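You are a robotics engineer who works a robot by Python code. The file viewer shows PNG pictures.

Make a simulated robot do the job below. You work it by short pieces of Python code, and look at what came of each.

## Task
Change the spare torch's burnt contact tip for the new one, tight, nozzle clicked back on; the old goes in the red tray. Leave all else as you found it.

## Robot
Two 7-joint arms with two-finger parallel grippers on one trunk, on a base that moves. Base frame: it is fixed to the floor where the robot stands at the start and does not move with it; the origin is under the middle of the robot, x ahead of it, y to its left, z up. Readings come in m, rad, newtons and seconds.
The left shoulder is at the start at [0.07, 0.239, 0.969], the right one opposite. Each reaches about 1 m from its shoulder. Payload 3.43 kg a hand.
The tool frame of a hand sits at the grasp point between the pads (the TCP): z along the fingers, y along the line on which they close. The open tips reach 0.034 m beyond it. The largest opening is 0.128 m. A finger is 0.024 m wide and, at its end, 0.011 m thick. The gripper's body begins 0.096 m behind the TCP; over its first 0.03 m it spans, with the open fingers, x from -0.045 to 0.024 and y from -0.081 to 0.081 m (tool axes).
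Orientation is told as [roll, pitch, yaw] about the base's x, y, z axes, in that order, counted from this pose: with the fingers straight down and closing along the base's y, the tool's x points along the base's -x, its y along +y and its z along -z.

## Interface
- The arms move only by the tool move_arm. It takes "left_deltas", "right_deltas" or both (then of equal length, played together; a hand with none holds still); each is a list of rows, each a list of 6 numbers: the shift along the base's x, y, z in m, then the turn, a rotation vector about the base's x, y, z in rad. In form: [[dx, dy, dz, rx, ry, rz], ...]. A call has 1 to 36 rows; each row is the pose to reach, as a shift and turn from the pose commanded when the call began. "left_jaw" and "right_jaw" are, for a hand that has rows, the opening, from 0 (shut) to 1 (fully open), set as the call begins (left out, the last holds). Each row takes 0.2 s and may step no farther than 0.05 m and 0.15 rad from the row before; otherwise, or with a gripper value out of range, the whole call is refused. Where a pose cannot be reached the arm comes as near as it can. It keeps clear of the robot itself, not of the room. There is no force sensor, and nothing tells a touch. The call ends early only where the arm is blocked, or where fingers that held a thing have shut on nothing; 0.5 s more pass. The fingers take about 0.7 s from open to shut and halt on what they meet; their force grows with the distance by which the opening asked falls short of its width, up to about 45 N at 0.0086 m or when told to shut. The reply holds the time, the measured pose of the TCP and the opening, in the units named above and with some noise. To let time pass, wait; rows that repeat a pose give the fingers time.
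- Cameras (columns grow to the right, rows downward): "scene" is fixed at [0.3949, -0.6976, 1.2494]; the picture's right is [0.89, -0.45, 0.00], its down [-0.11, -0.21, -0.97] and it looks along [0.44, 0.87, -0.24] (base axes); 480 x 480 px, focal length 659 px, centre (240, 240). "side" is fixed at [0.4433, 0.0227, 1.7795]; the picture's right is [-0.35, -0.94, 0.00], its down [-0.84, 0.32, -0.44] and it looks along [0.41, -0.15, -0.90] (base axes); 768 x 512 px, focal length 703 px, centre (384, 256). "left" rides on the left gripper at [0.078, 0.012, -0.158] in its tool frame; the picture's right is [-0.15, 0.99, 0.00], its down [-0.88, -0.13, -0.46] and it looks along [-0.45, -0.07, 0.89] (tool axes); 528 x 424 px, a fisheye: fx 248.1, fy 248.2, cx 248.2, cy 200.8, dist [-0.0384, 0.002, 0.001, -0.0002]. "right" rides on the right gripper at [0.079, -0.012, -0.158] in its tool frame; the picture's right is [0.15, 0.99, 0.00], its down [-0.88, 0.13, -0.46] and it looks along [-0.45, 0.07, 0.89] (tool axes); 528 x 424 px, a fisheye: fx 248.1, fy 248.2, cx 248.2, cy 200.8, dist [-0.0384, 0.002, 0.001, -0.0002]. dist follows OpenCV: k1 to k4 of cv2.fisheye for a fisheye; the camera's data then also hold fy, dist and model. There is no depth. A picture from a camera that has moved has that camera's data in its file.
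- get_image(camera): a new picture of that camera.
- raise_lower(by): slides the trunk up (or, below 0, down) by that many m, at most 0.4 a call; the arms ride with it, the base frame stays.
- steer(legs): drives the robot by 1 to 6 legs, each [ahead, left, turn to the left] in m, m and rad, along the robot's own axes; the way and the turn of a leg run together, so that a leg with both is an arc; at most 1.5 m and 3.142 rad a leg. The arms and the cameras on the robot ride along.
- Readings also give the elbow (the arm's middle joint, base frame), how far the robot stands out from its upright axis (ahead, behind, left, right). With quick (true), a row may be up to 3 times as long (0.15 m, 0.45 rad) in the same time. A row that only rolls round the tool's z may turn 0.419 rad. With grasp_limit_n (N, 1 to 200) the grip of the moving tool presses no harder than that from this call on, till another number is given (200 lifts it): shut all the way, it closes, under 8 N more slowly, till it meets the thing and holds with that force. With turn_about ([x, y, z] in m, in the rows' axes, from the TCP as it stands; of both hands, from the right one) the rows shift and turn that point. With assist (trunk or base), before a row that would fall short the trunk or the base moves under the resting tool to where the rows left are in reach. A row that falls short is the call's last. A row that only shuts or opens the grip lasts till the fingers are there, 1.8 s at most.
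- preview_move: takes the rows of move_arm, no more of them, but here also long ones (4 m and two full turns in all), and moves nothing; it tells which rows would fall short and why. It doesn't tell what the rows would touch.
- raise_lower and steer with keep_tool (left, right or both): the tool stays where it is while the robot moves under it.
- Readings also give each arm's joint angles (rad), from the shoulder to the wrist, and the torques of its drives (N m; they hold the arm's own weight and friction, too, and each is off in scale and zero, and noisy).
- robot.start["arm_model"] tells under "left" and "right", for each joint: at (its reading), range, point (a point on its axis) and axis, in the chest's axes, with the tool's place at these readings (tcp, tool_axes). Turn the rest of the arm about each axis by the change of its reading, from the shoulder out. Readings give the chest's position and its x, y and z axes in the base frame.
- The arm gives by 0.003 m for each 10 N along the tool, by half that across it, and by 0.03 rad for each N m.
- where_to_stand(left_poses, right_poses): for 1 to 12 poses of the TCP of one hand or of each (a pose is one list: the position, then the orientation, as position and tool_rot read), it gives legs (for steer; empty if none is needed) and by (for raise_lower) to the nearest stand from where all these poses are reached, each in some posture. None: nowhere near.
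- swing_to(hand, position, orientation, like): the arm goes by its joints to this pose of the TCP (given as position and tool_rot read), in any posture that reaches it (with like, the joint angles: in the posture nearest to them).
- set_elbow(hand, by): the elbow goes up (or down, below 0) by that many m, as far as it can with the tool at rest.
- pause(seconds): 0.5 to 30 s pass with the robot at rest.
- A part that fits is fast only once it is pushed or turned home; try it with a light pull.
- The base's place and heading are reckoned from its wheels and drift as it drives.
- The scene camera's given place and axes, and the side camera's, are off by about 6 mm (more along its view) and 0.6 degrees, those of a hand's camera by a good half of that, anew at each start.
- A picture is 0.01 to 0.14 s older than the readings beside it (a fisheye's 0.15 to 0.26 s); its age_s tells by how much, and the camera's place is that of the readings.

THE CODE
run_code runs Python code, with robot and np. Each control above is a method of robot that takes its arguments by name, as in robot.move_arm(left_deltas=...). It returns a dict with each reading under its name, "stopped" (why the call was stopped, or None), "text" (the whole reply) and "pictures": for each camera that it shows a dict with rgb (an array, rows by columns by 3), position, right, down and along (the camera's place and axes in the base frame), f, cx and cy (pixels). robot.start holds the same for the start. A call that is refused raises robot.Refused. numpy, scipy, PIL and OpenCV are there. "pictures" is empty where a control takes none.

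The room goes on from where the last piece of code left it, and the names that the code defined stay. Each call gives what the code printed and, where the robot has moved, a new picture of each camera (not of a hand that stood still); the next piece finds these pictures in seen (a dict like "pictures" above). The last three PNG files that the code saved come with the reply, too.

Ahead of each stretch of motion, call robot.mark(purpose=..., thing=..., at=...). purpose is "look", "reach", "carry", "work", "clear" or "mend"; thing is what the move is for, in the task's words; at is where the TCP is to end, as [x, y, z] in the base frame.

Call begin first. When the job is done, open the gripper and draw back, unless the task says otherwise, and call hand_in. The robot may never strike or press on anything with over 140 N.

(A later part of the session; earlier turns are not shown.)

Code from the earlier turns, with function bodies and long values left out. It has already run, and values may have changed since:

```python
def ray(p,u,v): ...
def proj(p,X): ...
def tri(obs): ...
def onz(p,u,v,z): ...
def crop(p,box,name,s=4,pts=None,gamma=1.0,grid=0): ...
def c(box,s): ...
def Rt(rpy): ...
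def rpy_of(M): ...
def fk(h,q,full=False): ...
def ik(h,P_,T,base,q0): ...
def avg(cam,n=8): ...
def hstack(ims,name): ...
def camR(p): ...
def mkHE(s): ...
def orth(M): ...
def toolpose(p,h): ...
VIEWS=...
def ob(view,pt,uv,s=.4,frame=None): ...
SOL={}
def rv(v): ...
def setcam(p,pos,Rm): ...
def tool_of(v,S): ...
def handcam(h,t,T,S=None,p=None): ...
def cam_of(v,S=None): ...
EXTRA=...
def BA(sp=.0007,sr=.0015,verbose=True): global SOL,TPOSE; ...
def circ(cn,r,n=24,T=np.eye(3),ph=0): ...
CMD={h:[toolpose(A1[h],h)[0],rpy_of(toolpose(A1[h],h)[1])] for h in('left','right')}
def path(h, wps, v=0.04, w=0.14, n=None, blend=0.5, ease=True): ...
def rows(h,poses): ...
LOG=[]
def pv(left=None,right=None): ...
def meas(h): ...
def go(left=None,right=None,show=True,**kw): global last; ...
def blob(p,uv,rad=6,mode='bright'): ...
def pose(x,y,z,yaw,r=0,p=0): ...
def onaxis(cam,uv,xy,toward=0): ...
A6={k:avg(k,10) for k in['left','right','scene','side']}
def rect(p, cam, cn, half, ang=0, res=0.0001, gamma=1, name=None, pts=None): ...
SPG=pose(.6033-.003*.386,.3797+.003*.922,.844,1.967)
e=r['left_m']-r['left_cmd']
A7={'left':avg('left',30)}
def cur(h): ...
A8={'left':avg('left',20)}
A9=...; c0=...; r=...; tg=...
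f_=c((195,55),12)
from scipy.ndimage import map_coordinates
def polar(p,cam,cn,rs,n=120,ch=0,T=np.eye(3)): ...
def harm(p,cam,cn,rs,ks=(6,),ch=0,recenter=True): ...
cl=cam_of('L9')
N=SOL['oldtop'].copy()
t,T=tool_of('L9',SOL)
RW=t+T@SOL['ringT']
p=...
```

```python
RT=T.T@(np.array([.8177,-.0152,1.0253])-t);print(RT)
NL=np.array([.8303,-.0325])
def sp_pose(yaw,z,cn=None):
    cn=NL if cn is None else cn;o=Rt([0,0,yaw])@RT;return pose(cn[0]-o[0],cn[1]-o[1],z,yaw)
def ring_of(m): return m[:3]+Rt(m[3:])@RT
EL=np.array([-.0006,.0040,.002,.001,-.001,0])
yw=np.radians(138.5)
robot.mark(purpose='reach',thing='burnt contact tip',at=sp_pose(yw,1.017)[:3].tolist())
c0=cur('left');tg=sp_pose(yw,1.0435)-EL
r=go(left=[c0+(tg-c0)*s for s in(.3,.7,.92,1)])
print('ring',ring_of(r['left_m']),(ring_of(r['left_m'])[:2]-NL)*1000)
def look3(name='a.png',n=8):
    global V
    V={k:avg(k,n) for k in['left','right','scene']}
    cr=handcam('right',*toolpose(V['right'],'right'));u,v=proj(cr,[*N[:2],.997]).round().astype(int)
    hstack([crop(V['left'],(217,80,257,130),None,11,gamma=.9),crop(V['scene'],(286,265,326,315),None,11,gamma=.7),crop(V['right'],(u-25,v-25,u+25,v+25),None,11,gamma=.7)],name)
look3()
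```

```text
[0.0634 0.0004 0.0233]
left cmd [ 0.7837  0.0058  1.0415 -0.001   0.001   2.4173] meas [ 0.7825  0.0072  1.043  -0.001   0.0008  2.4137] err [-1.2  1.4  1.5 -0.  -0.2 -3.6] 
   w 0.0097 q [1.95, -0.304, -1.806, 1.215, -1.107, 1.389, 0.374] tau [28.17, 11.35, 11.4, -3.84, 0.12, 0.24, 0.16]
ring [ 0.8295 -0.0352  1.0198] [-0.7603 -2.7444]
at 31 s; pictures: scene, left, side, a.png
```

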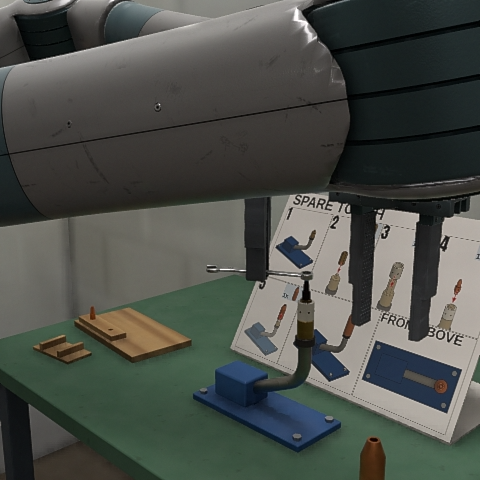

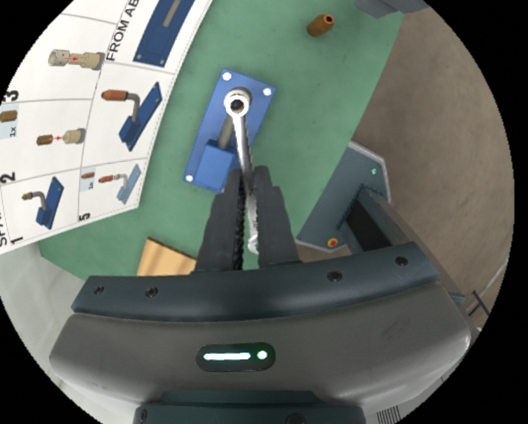

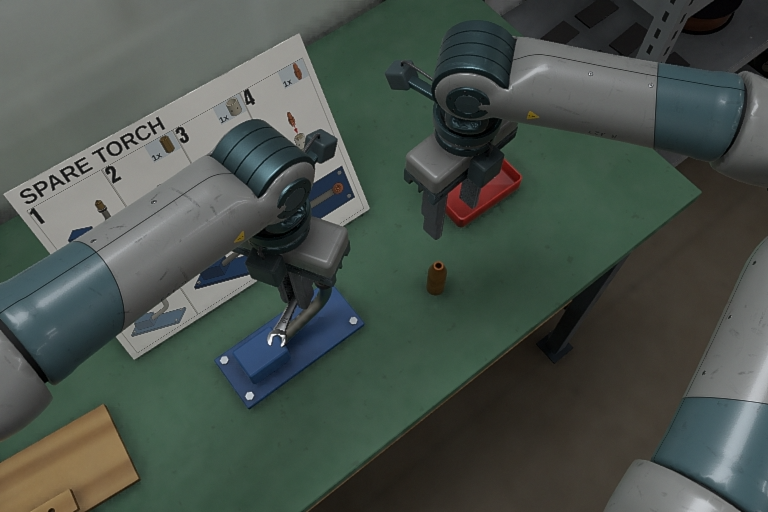

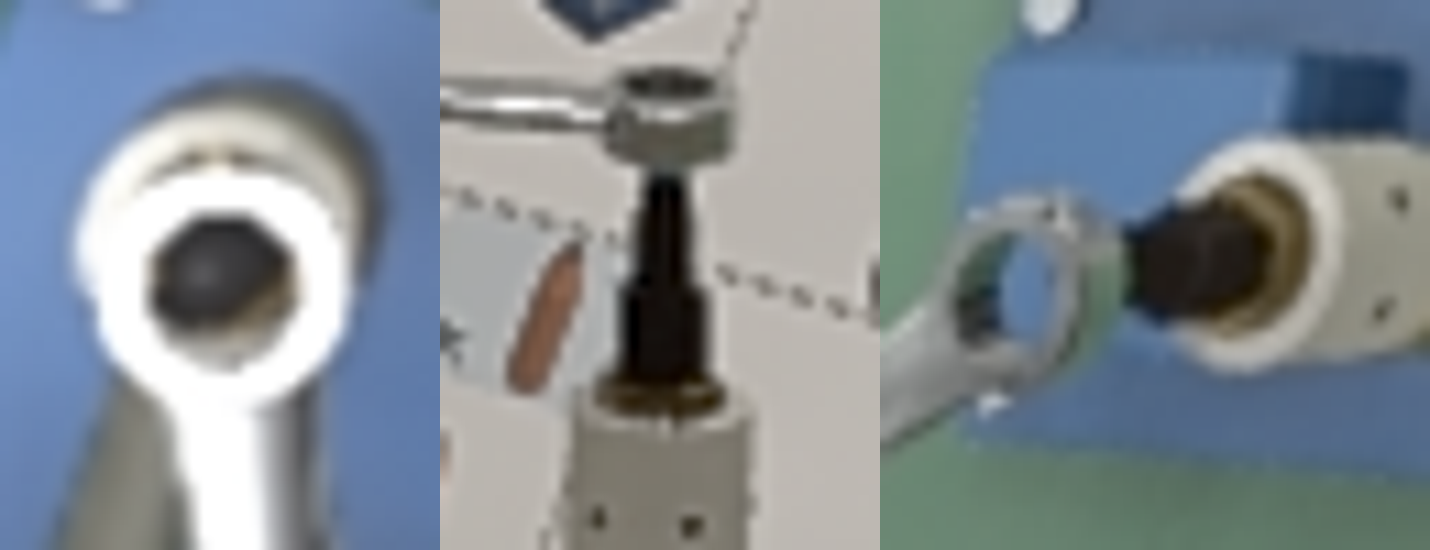

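```python
cl=handcam('left',*toolpose(V['left'],'left'))
tp=onz(cl,217+205/11,80+278/11,1.009);d=tp[:2]-ring_of(r['left_m'])[:2];print(tp,d)
for k in('boltFR','boltBR','boltBL'): print(k,np.array(blob(V['left'],proj(cl,SOL[k]),6))-proj(cl,SOL[k]))
d=(d+NL-ring_of(r['left_m'])[:2])/2
c0=cur('left')
r=go(left=[c0+[d[0],d[1],-.002,0,0,.002],c0+[d[0],d[1],-.007,0,0,.002],c0+[d[0],d[1],-.013,0,0,.002]])
print('ring',ring_of(r['left_m']),(ring_of(r['left_m'])[:2]-NL)*1000)
look3()
```

```text
[ 0.8309 -0.0339  1.009 ] [0.0013 0.0013]
boltFR [ 0.2348 -0.8836]
boltBR [ 0.0963 -0.5249]
boltBL [ 0.6126 -0.0011]
left cmd [ 0.7848  0.0078  1.0285 -0.001   0.001   2.4193] meas [ 0.7836  0.0093  1.0311 -0.001  -0.0036  2.4227] err [-1.2  1.5  2.6 -0.  -4.6  3.4] 
   w 0.0097 q [1.932, -0.305, -1.82, 1.218, -1.117, 1.374, 0.384] tau [26.33, 11.82, 10.87, -3.51, -0.09, 0.1, 0.26]
ring [ 0.831  -0.0327  1.0075] [ 0.6691 -0.1502]
at 32 s; pictures: scene, left, side, a.png
```

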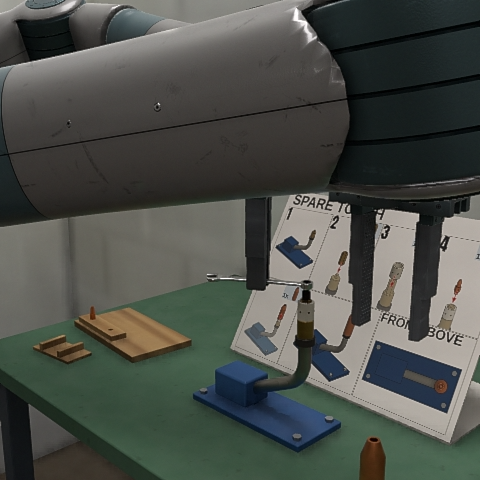

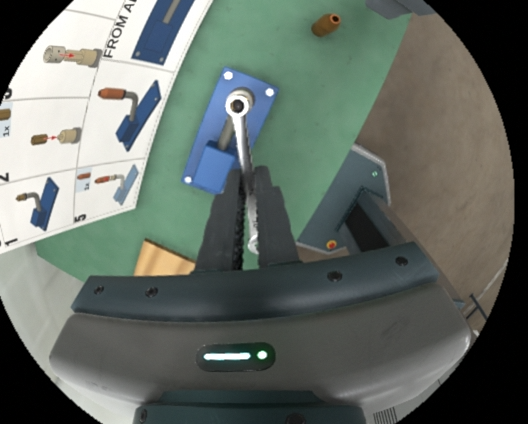

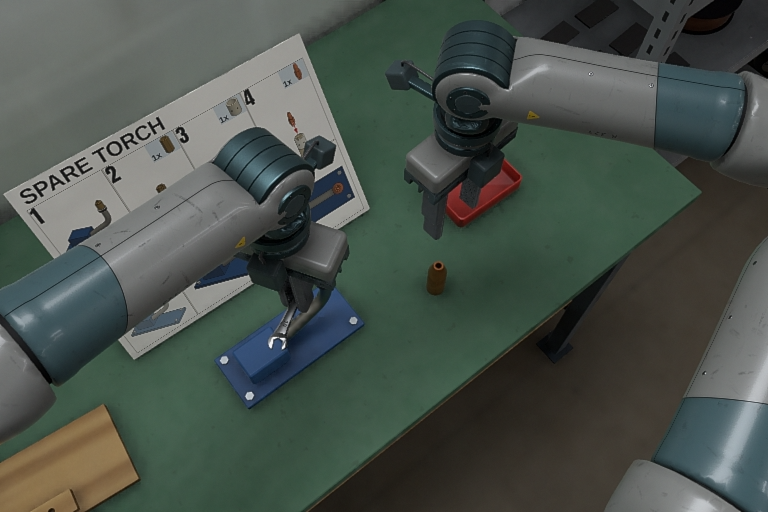

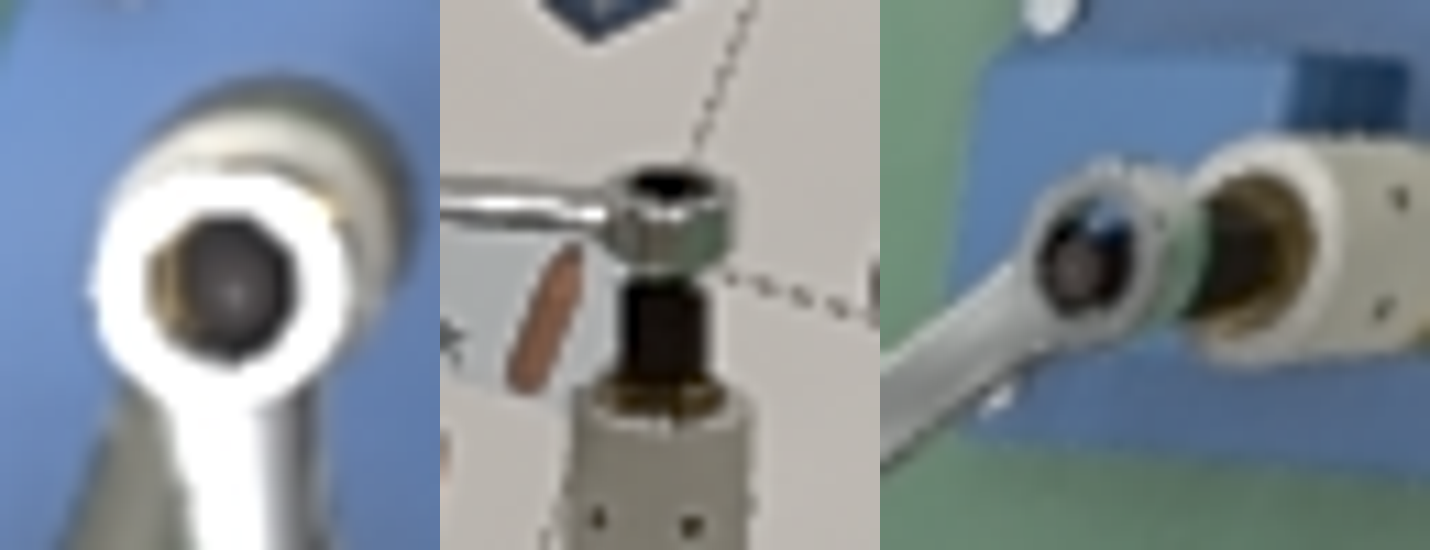

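```python
cl=handcam('left',*toolpose(V['left'],'left'))
tp=onz(cl,217+236/11,80+293/11,1.009);d=tp[:2]-ring_of(r['left_m'])[:2];print(tp,d)
d=np.array([-.0009,-.0004])
c0=cur('left')
r=go(left=[c0+[d[0],d[1],z,0,0,-.002] for z in(-.002,-.005,-.0075,-.010)])
print('ring',ring_of(r['left_m']),(ring_of(r['left_m'])[:2]-NL)*1000)
look3()
```

```text
[ 0.8303 -0.0331  1.009 ] [-0.0007 -0.0004]
left cmd [ 0.7839  0.0074  1.0185 -0.001   0.001   2.4173] meas [ 0.7834  0.0097  1.0223 -0.0032  0.0058  2.4234] err [-0.5  2.3  3.8 -2.2  4.8  6.1] 
   w 0.0098 q [1.923, -0.304, -1.829, 1.232, -1.131, 1.353, 0.398] tau [24.96, 8.86, 10.17, -2.35, 0.11, -0.28, 0.21]
ring [ 0.831  -0.0323  0.9993] [0.6895 0.2175]
at 33 s; pictures: scene, left, side, a.png
```

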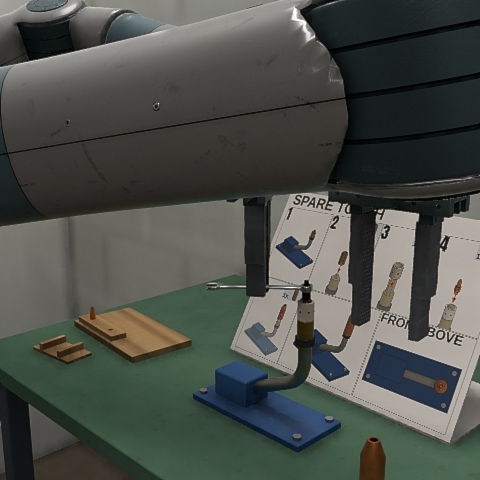

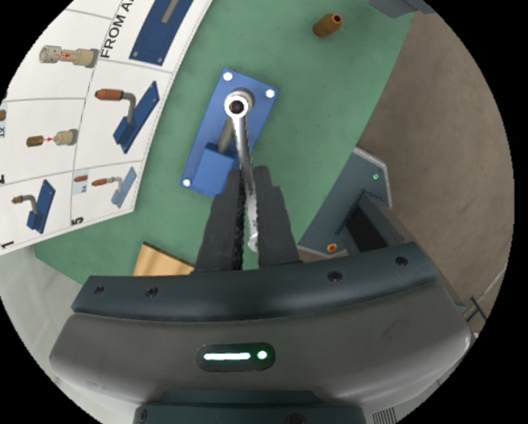

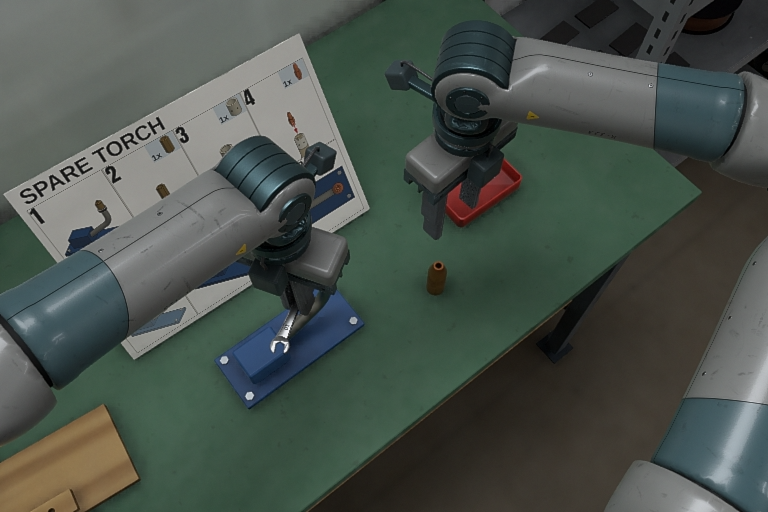

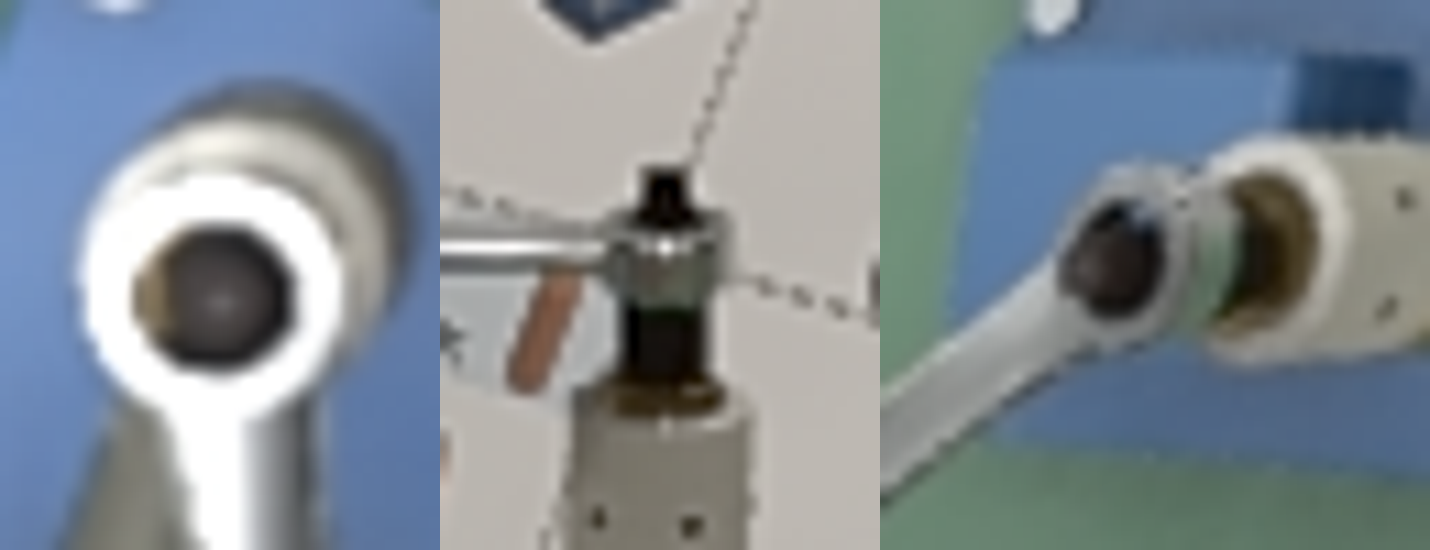

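```python
c0=cur('left')
r=go(left=[c0+[-.0005,-.0006,.0005,0,0,0],c0+[-.0009,-.0011,.0005,0,0,0]])
print('ring',ring_of(r['left_m']),(ring_of(r['left_m'])[:2]-NL)*1000)
look3();crop(V['scene'],(195,260,325,320),'b.png',10,gamma=.8)
```

```text
left cmd [ 0.783   0.0063  1.019  -0.001   0.001   2.4173] meas [ 0.7834  0.0096  1.0222 -0.0034  0.0059  2.4236] err [ 0.5  3.3  3.2 -2.4  4.9  6.3] 
   w 0.0098 q [1.923, -0.304, -1.829, 1.232, -1.131, 1.353, 0.398] tau [24.57, 8.98, 10.9, -2.8, 0.2, -0.21, 0.14]
ring [ 0.831  -0.0324  0.9992] [0.7431 0.1335]
at 34 s; pictures: scene, side, a.png, b.png
```

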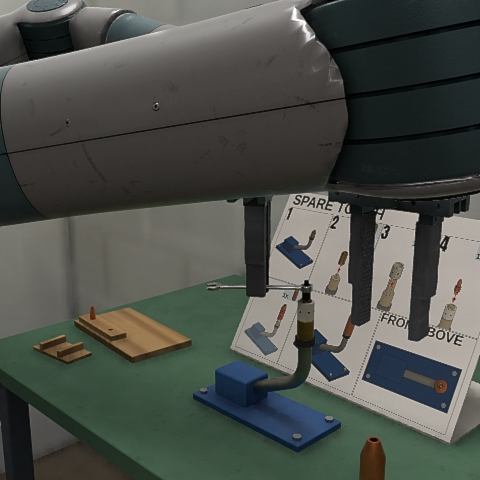

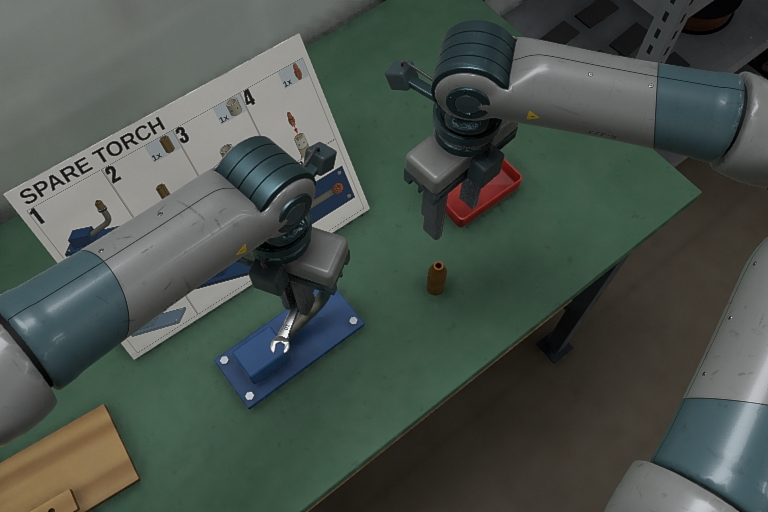

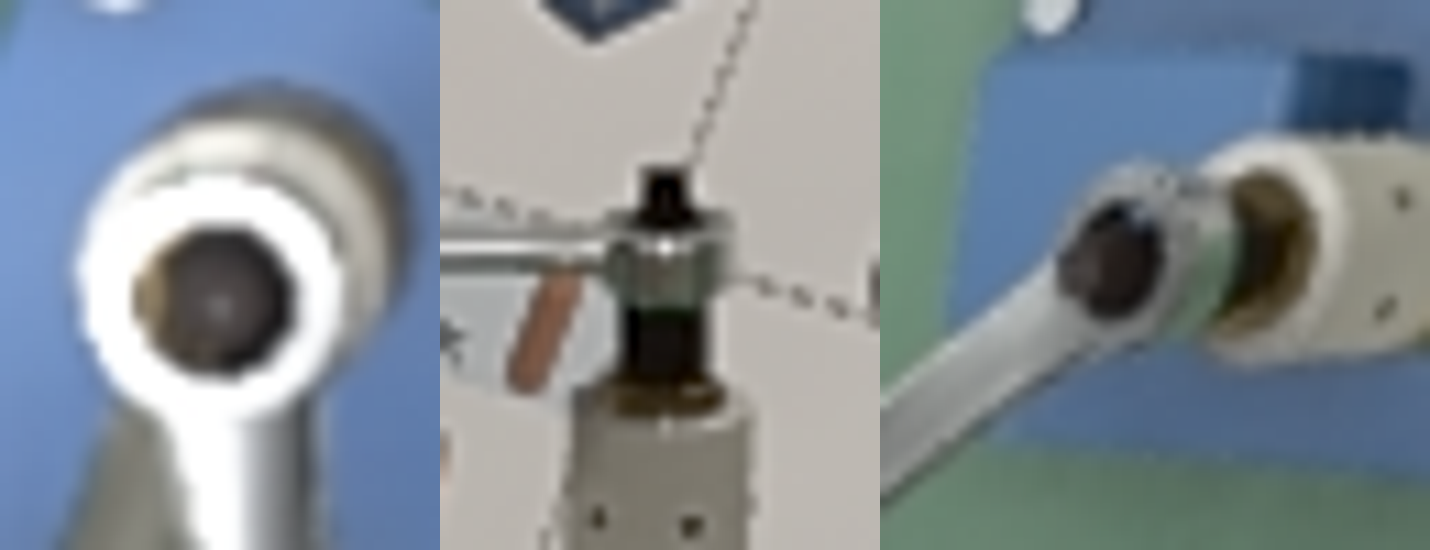

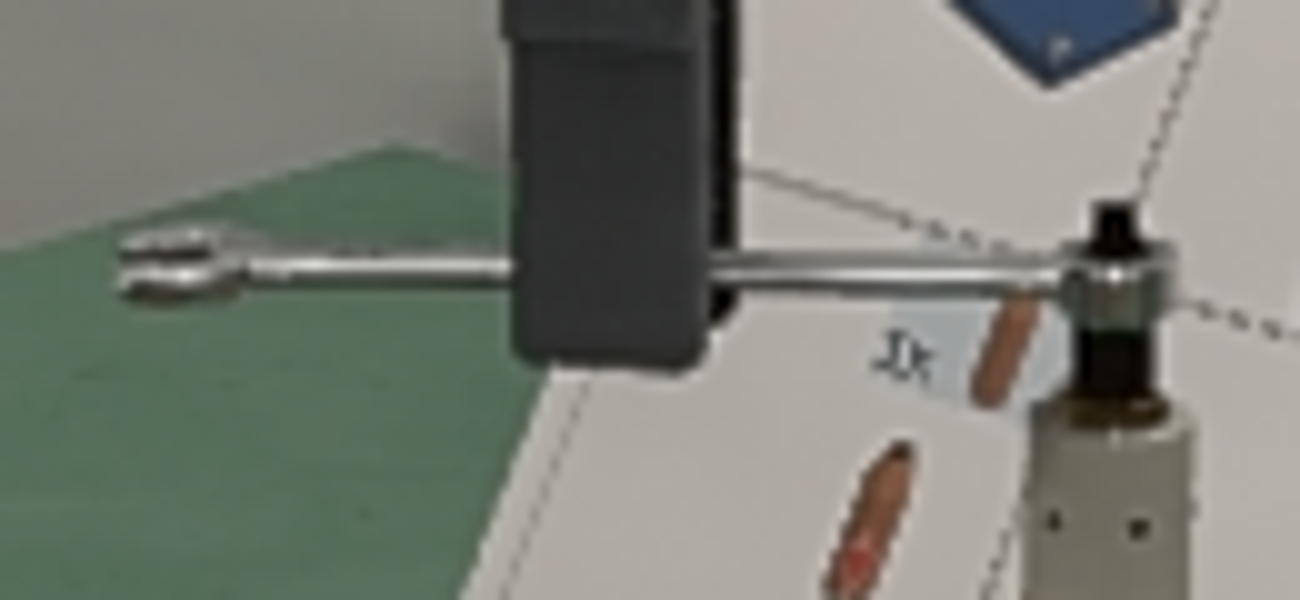

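```python
c0=cur('left')
r=go(left=[c0+[-.0005,-.0005,0,0,0,0],c0+[-.0009,-.0009,0,0,0,0]])
print('ring',ring_of(r['left_m']),(ring_of(r['left_m'])[:2]-NL)*1000)
look3()
```

```text
left cmd [ 0.7821  0.0054  1.019  -0.001   0.001   2.4173] meas [ 0.7834  0.0094  1.0221 -0.0036  0.0059  2.4239] err [ 1.4  4.   3.1 -2.6  4.9  6.6] 
   w 0.0098 q [1.923, -0.304, -1.829, 1.232, -1.131, 1.353, 0.398] tau [25.11, 8.65, 10.37, -2.75, 0.21, -0.18, 0.17]
ring [ 0.831  -0.0325  0.9991] [ 0.7475 -0.0473]
at 34 s; pictures: scene, side, a.png
```

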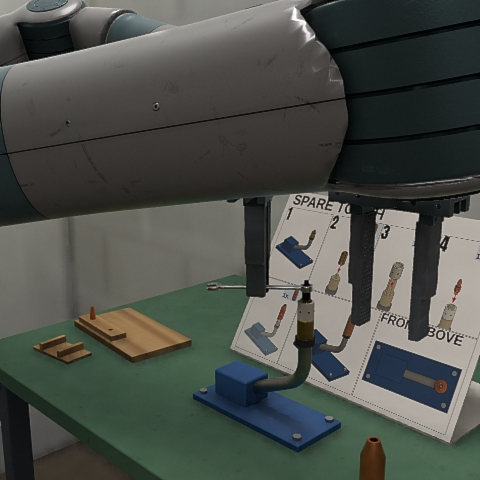

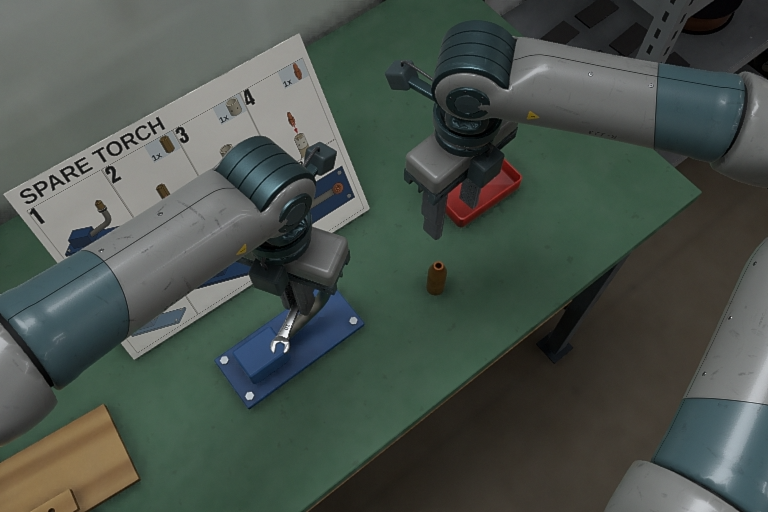

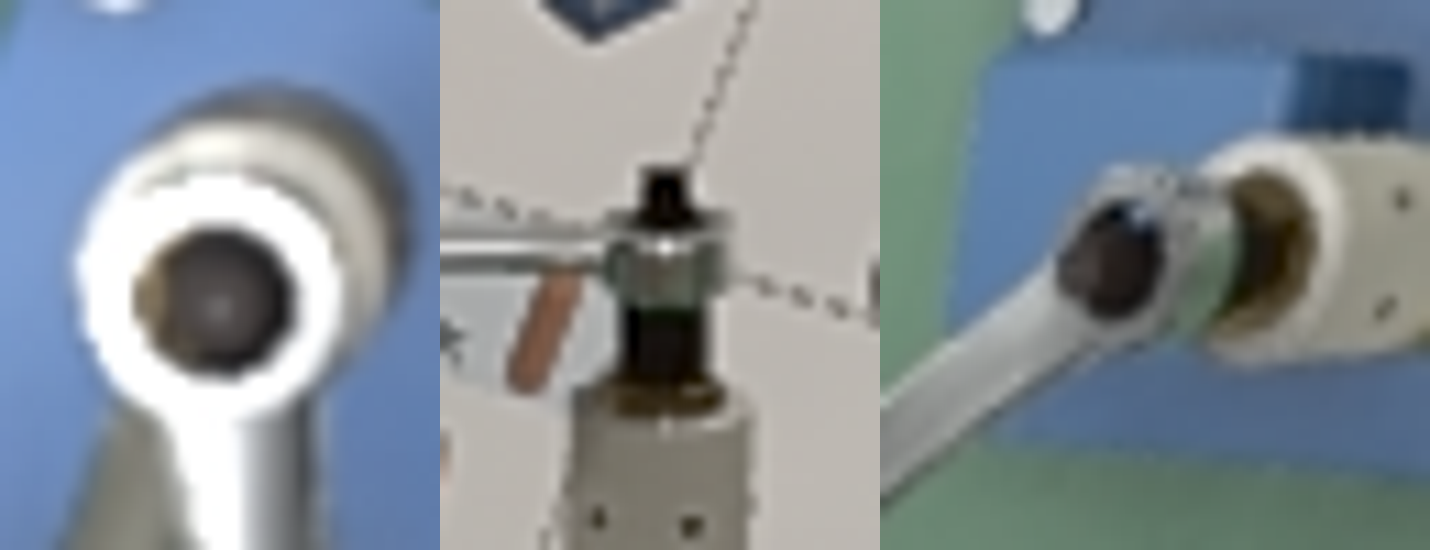

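```python
def jac(h,rd):
    C=np.array(rd['chest axes']).T;p,T,pts,ax=fk(h,rd[h+'_joint angles'],True);ax=ax@C.T;pts=pts@C.T;p=C@p
    return np.vstack([np.cross(ax,p-pts).T,ax.T]),p+rd['chest position'],C@T
J,p,T_=jac('left',last);print(J)
print('dq',np.linalg.pinv(J)@[-.0018,-.002,0,0,0,0])
for l in LOG[-7:]:
    J,p,T_=jac('left',l);print(l['time_s'],l['left_position'],l['left_tool_rot'],'fk',p,rpy_of(T_),'chest',l['chest position'],l['left_joint torques'])
print(last['text'])
```

```text
[[ 0.1545  0.3124 -0.1023 -0.3574 -0.2071 -0.1036  0.    ]
 [ 0.0516  0.4939 -0.3469 -0.0644 -0.1012  0.212  -0.    ]
 [ 0.4512  0.1685  0.2985 -0.1504 -0.002  -0.0008  0.    ]
 [ 0.3227 -0.3266 -0.9442  0.3051 -0.4307  0.8984 -0.0095]
 [-0.9465 -0.1135 -0.0049  0.3634  0.877   0.4391 -0.001 ]
 [-0.0022  0.9383 -0.3292 -0.8803  0.2129  0.0089  1.    ]]
dq [ 0.0014 -0.0025  0.0009  0.0033  0.0005 -0.0013  0.0055]
26.5 [0.6046, 0.3821, 0.845] [0.003, 0.004, 1.962] fk [0.6018 0.3817 0.8474] [-0.0013  0.0038  1.9645] chest [0.2113, 0.073, 1.1876] [24.02, 4.11, 10.41, 0.74, 0.12, 0.26, 0.29]
29.9 [0.7788, 0.033, 1.0496] [0.002, -0.005, 2.249] fk [0.7755 0.0317 1.0515] [-0.0032 -0.0012  2.2498] chest [0.2116, 0.0709, 1.1872] [27.61, 10.99, 12.15, -3.53, 0.01, 0.02, 0.18]
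31.1 [0.7818, 0.0067, 1.0446] [-0.002, -0.004, 2.413] fk [0.7789 0.0054 1.0454] [-0.006  -0.0007  2.4116] chest [0.2117, 0.0706, 1.1872] [28.17, 11.35, 11.4, -3.84, 0.12, 0.24, 0.16]
32.2 [0.785, 0.0072, 1.0313] [-0.002, -0.006, 2.421] fk [0.7802 0.0065 1.0325] [-0.004  -0.0024  2.4208] chest [0.2117, 0.0706, 1.1872] [26.33, 11.82, 10.87, -3.51, -0.09, 0.1, 0.26]
33.5 [0.7841, 0.0075, 1.0219] [-0.002, 0.004, 2.424] fk [0.7798 0.0063 1.0242] [-0.0069  0.0064  2.4237] chest [0.2112, 0.0711, 1.1873] [24.96, 8.86, 10.17, -2.35, 0.11, -0.28, 0.21]
33.9 [0.7841, 0.0074, 1.0218] [-0.003, 0.004, 2.424] fk [0.7797 0.0062 1.0242] [-0.007   0.0065  2.4235] chest [0.2111, 0.0711, 1.1872] [24.57, 8.98, 10.9, -2.8, 0.2, -0.21, 0.14]
34.4 [0.7841, 0.0073, 1.0217] [-0.003, 0.004, 2.424] fk [0.7797 0.0061 1.0242] [-0.007   0.0065  2.4235] chest [0.2111, 0.071, 1.1872] [25.11, 8.65, 10.37, -2.75, 0.21, -0.18, 0.17]
time_s: 34.4
left_position: [0.7841, 0.0073, 1.0217]
left_tool_rot: [-0.003, 0.004, 2.424]
left_gripper_width: 0.0098
left_joint angles: [1.923, -0.304, -1.829, 1.232, -1.131, 1.353, 0.398]
left_joint torques: [25.11, 8.65, 10.37, -2.75, 0.21, -0.18, 0.17]
left_elbow: [0.6052, 0.2948, 1.3172]
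right_position: [0.8215, -0.2054, 1.0402]
right_tool_rot: [-0.007, -0.003, -2.748]
right_gripper_width: 0.0535
right_joint angles: [2.161, 1.283, -2.028, 1.981, -1.379, 1.606, 0.599]
right_joint torques: [15.83, -10.59, 8.58, -2.52, 0.02, -0.11, -0.18]
right_elbow: [0.6054, -0.4709, 1.259]
left joints allow a turn about the tool's z of: [3.316, -1.745]
trunk travel left (down, up): [-0.669, 0.271]
robot x, y, heading: [0.205, 0.0741, 0.327]
stands out: [0.592, 0.299, 0.312, 0.724]
chest position: [0.2111, 0.071, 1.1872]
chest axes: [[0.9465, 0.3227, -0.0033], [-0.3227, 0.9465, 0.0024], [0.0039, -0.0012, 1.0]]
at 34 s; pictures: none, as the robot has not moved
```

```python
def about(c0,dyaw,dz=0,dxy=(0,0)):
    rc=c0[:3]+Rt(c0[3:])@RT;n=c0.copy();n[5]+=dyaw;n[:3]=rc-Rt(n[3:])@RT+[dxy[0],dxy[1],dz];return n
c0=cur('left')+[.0008,.0009,0,0,0,0]
robot.mark(purpose='work',thing='burnt contact tip',at=c0[:3].tolist())
r=go(left=[about(c0,a) for a in(-.03,-.055,-.02,.02)])
print('ring',ring_of(r['left_m']),(ring_of(r['left_m'])[:2]-NL)*1000)
look3();crop(V['scene'],(195,260,325,320),'b.png',10,gamma=.8)
```

```text
left cmd [ 0.782   0.0054  1.019  -0.001   0.001   2.4373] meas [ 0.7817  0.0081  1.0207 -0.004  -0.0019  2.4402] err [-0.4  2.7  1.7 -3.  -2.9  2.9] 
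   w 0.0098 q [1.922, -0.309, -1.833, 1.232, -1.129, 1.354, 0.415] tau [27.93, 10.74, 13.2, -3.47, 0.09, -0.58, 0.15]
ring [ 0.8298 -0.033   0.9972] [-0.4863 -0.5253]
at 36 s; pictures: scene, side, a.png, b.png
```

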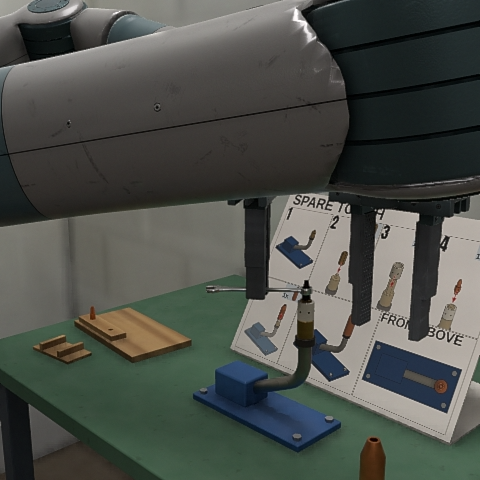

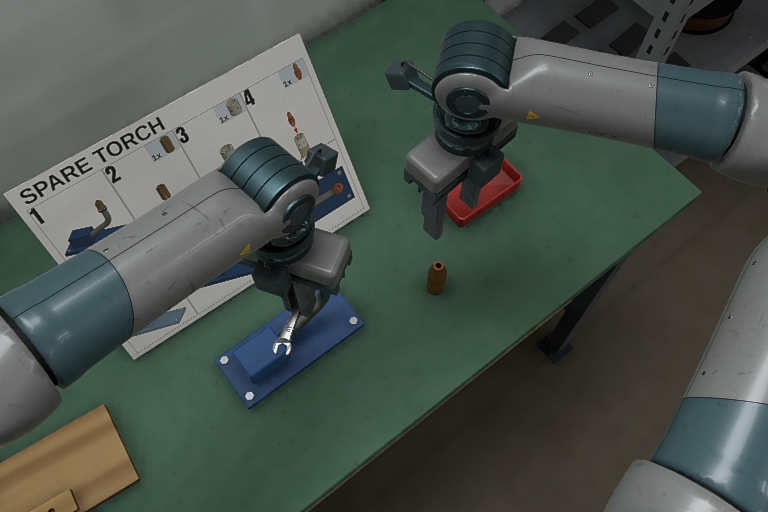

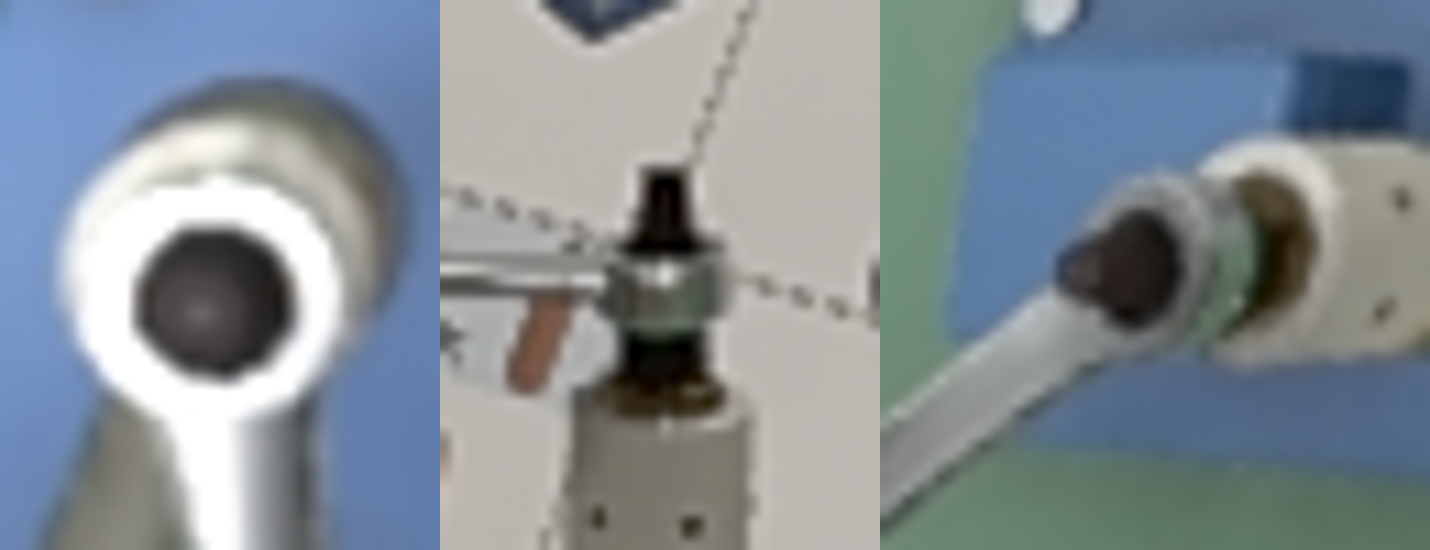

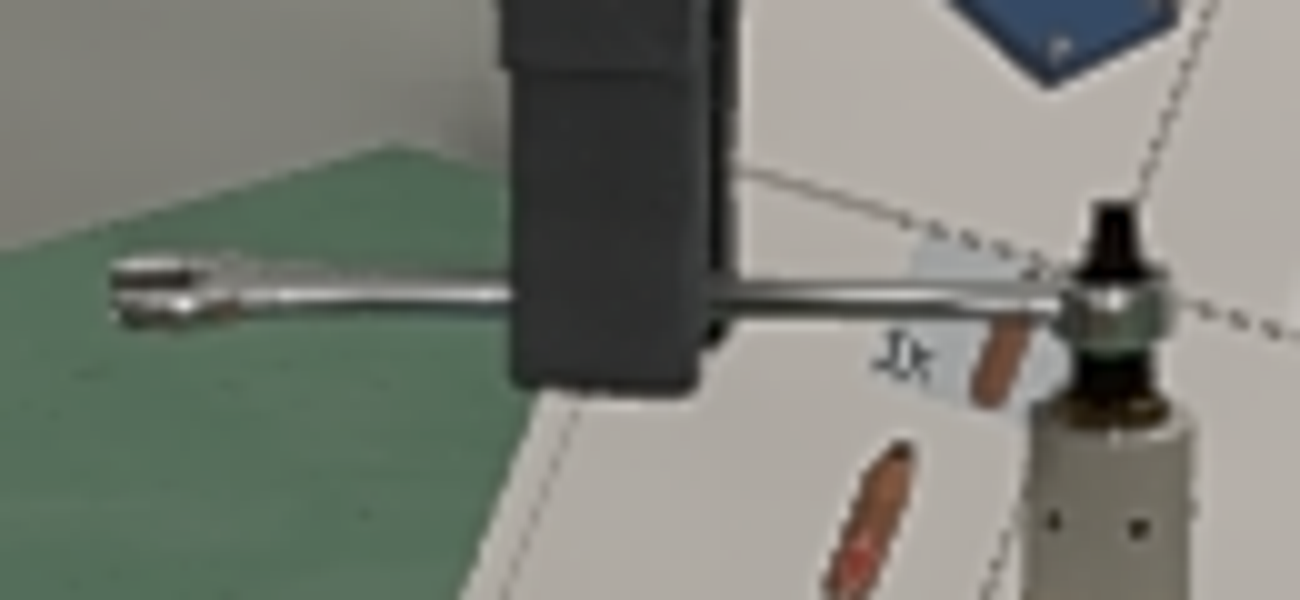

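```python
def ring_in_tool(p,z):
    ct=handcam('left',np.zeros(3),np.eye(3));return onz(ct,*p,z)
print(ring_in_tool(c((195,55),12)(507,616),.0233))
RT0=RT.copy();RT=ring_in_tool((236.45,107.45),.0203);print(RT)
PIT=.048
def spp(rc,yaw,pit=None):
    T=Rt([0,0,yaw])@rv([0,-(PIT if pit is None else pit),0]);e=rpy_of(T);e[2]=yaw+(e[2]-yaw+np.pi)%(2*np.pi)-np.pi
    return np.r_[np.asarray(rc)-T@RT,e]
c0=cur('left');rc=ring_of(c0)+[.0003,.0005,0];y0=c0[5];print(rc)
r=go(left=[spp(rc-[0,0,dz],y0,pt) for dz,pt in((.001,.02),(.003,.04),(.0055,PIT))])
print('ring',ring_of(r['left_m']));look3()
rc=rc-[0,0,.0055]
print(blob(V['left'],(236.5,107.5),10,'dark'))
```

```text
[0.0634 0.0003 0.0233]
[ 0.0629 -0.0002  0.0203]
[ 0.8305 -0.0347  0.9988]
left cmd [ 0.7832  0.0052  1.0166  0.     -0.048   2.4373] meas [ 0.7812  0.0063  1.0204 -0.0039 -0.042   2.4442] err [-1.9  1.1  3.8 -3.9  6.   6.9] 
   w 0.0098 q [1.913, -0.337, -1.836, 1.175, -1.108, 1.405, 0.389] tau [24.99, 8.01, 11.8, -2.48, 0.48, -0.5, -0.03]
ring [ 0.8289 -0.0333  0.9975]
(np.float64(236.57910928126975), np.float64(107.63970368873889))
at 37 s; pictures: scene, side, a.png
```

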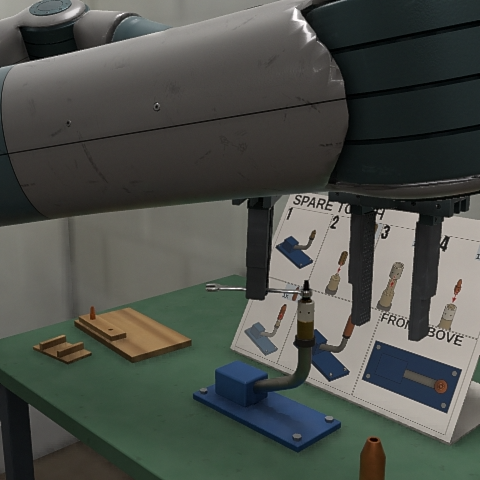

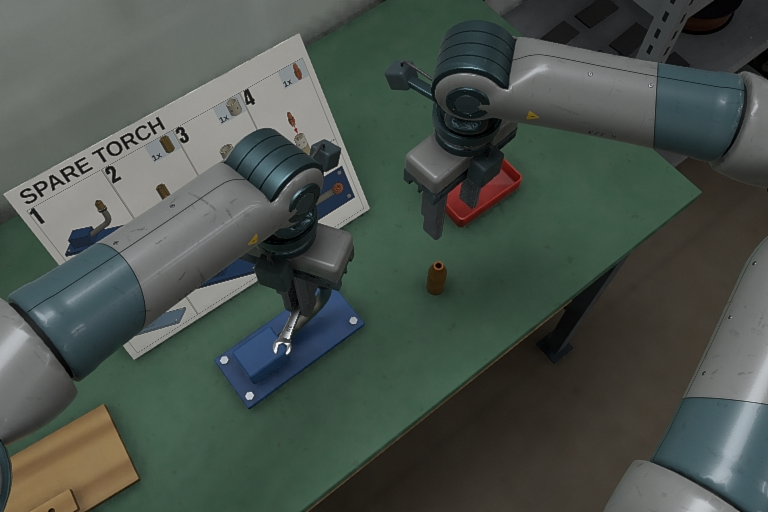

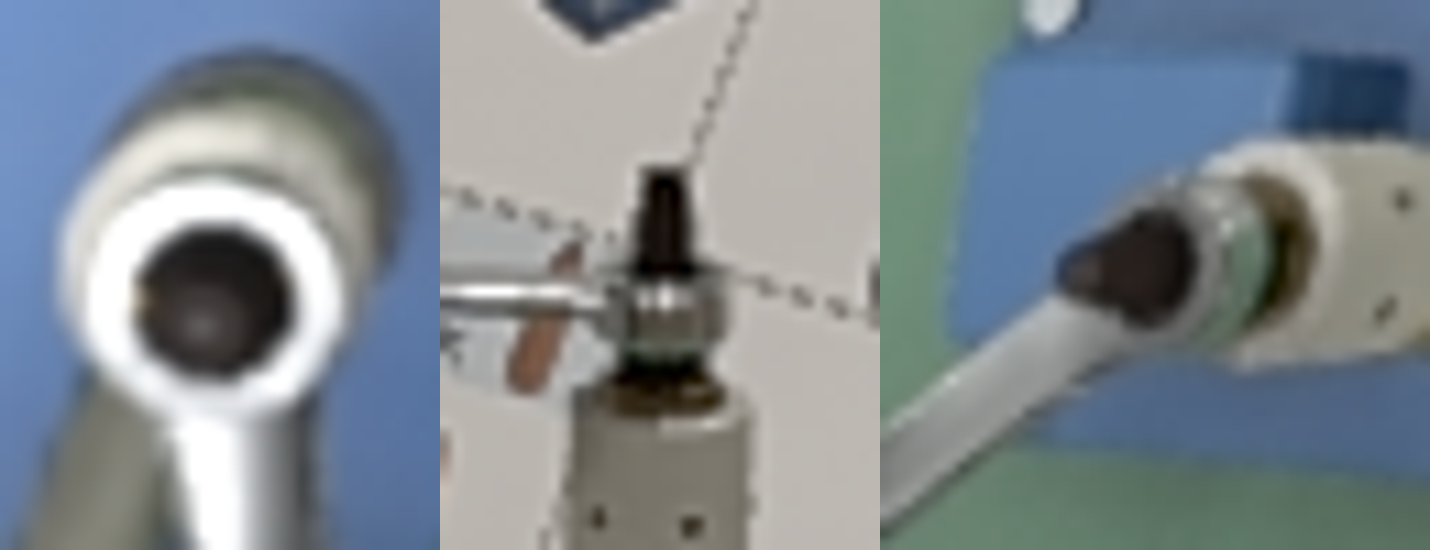

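```python
rc=rc+[0,.0006,.0005]
def torq(rd,free=np.array([27.3,11.3,11.6,-3.5,.05,.12,.2])):
    J,p,T_=jac('left',rd);W=1/np.array([2,2,1.5,1,.15,.15,.07]);w=np.linalg.lstsq((J.T)*W[:,None],(np.array(rd['left_joint torques'])-free)*W,rcond=None)[0]
    a=-(T_@RT);return w.round(2),'about tip',round(w[5]+np.cross(a,w[:3])[2],2)
r=go(left=[spp(rc,y0+a) for a in(.04,.09,.14,.19,.24)])
print('ring',ring_of(r['left_m']),torq(r));look3()
```

```text
left cmd [ 0.775  -0.0066  1.0171  0.     -0.048   2.6773] meas [ 0.7742 -0.0071  1.0192 -0.0006 -0.0413  2.683 ] err [-0.8 -0.5  2.1 -0.6  6.7  5.7] 
   w 0.0098 q [1.941, -0.354, -1.864, 1.185, -1.054, 1.367, 0.634] tau [25.2, 9.21, 10.73, -1.42, 0.96, 0.69, 0.15]
ring [ 0.83   -0.0343  0.9963] (array([-3.69, -0.07, -3.67,  0.11,  0.26, -0.05]), 'about tip', np.float64(0.06))
at 38 s; pictures: scene, left, side, a.png
```

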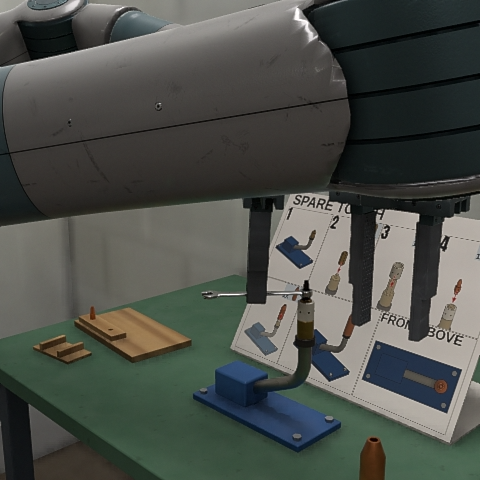

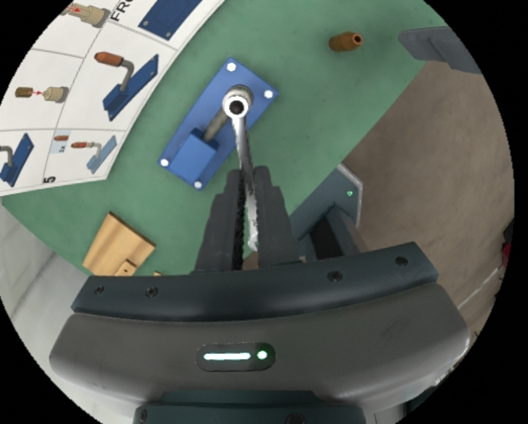

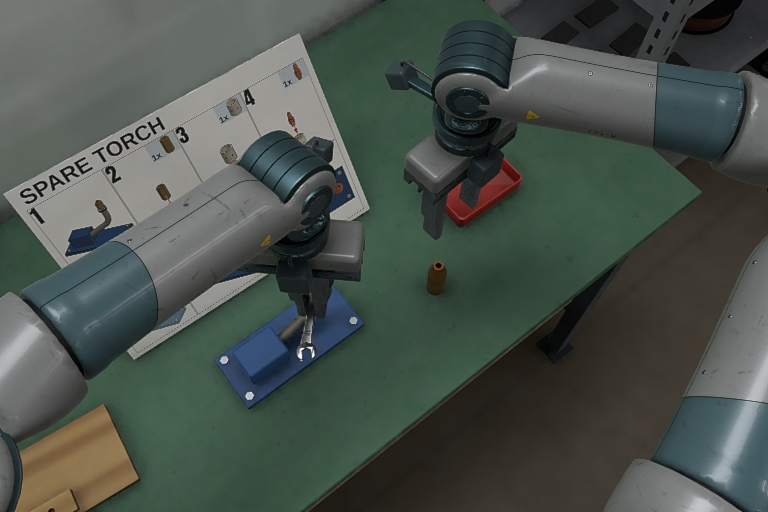

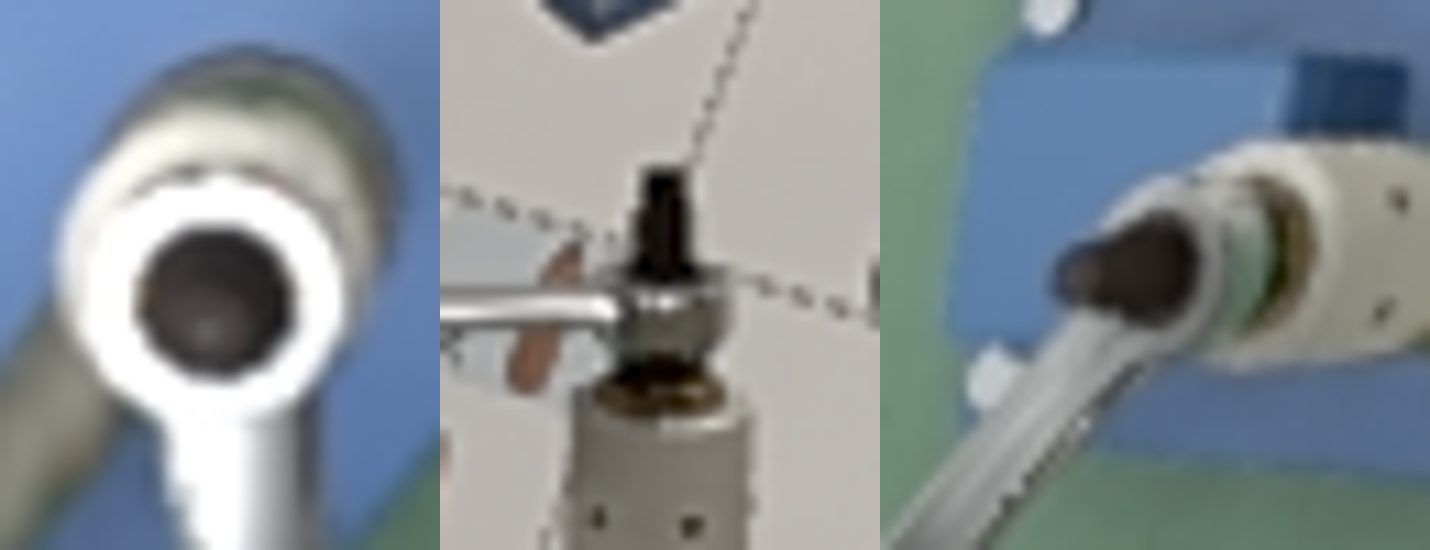

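```python
rc=rc+[.0007,.0003,.0003]
r=go(left=[spp(rc,y0+a) for a in(.28,.33,.38,.43)])
print('ring',ring_of(r['left_m']),torq(r));look3()
```

```text
left cmd [ 0.7716 -0.0173  1.0174  0.     -0.048   2.8673] meas [ 0.7705 -0.017   1.0182  0.0005 -0.0486  2.8659] err [-1.   0.3  0.8  0.5 -0.6 -1.4] 
   w 0.0098 q [1.953, -0.377, -1.876, 1.169, -1.019, 1.358, 0.812] tau [26.61, 11.37, 11.9, -1.9, 1.02, 1.05, 0.15]
ring [ 0.8301 -0.0336  0.9949] (array([-5.47,  3.35,  0.8 , -0.44,  0.02, -0.03]), 'about tip', np.float64(-0.14))
at 40 s; pictures: scene, left, side, a.png
```

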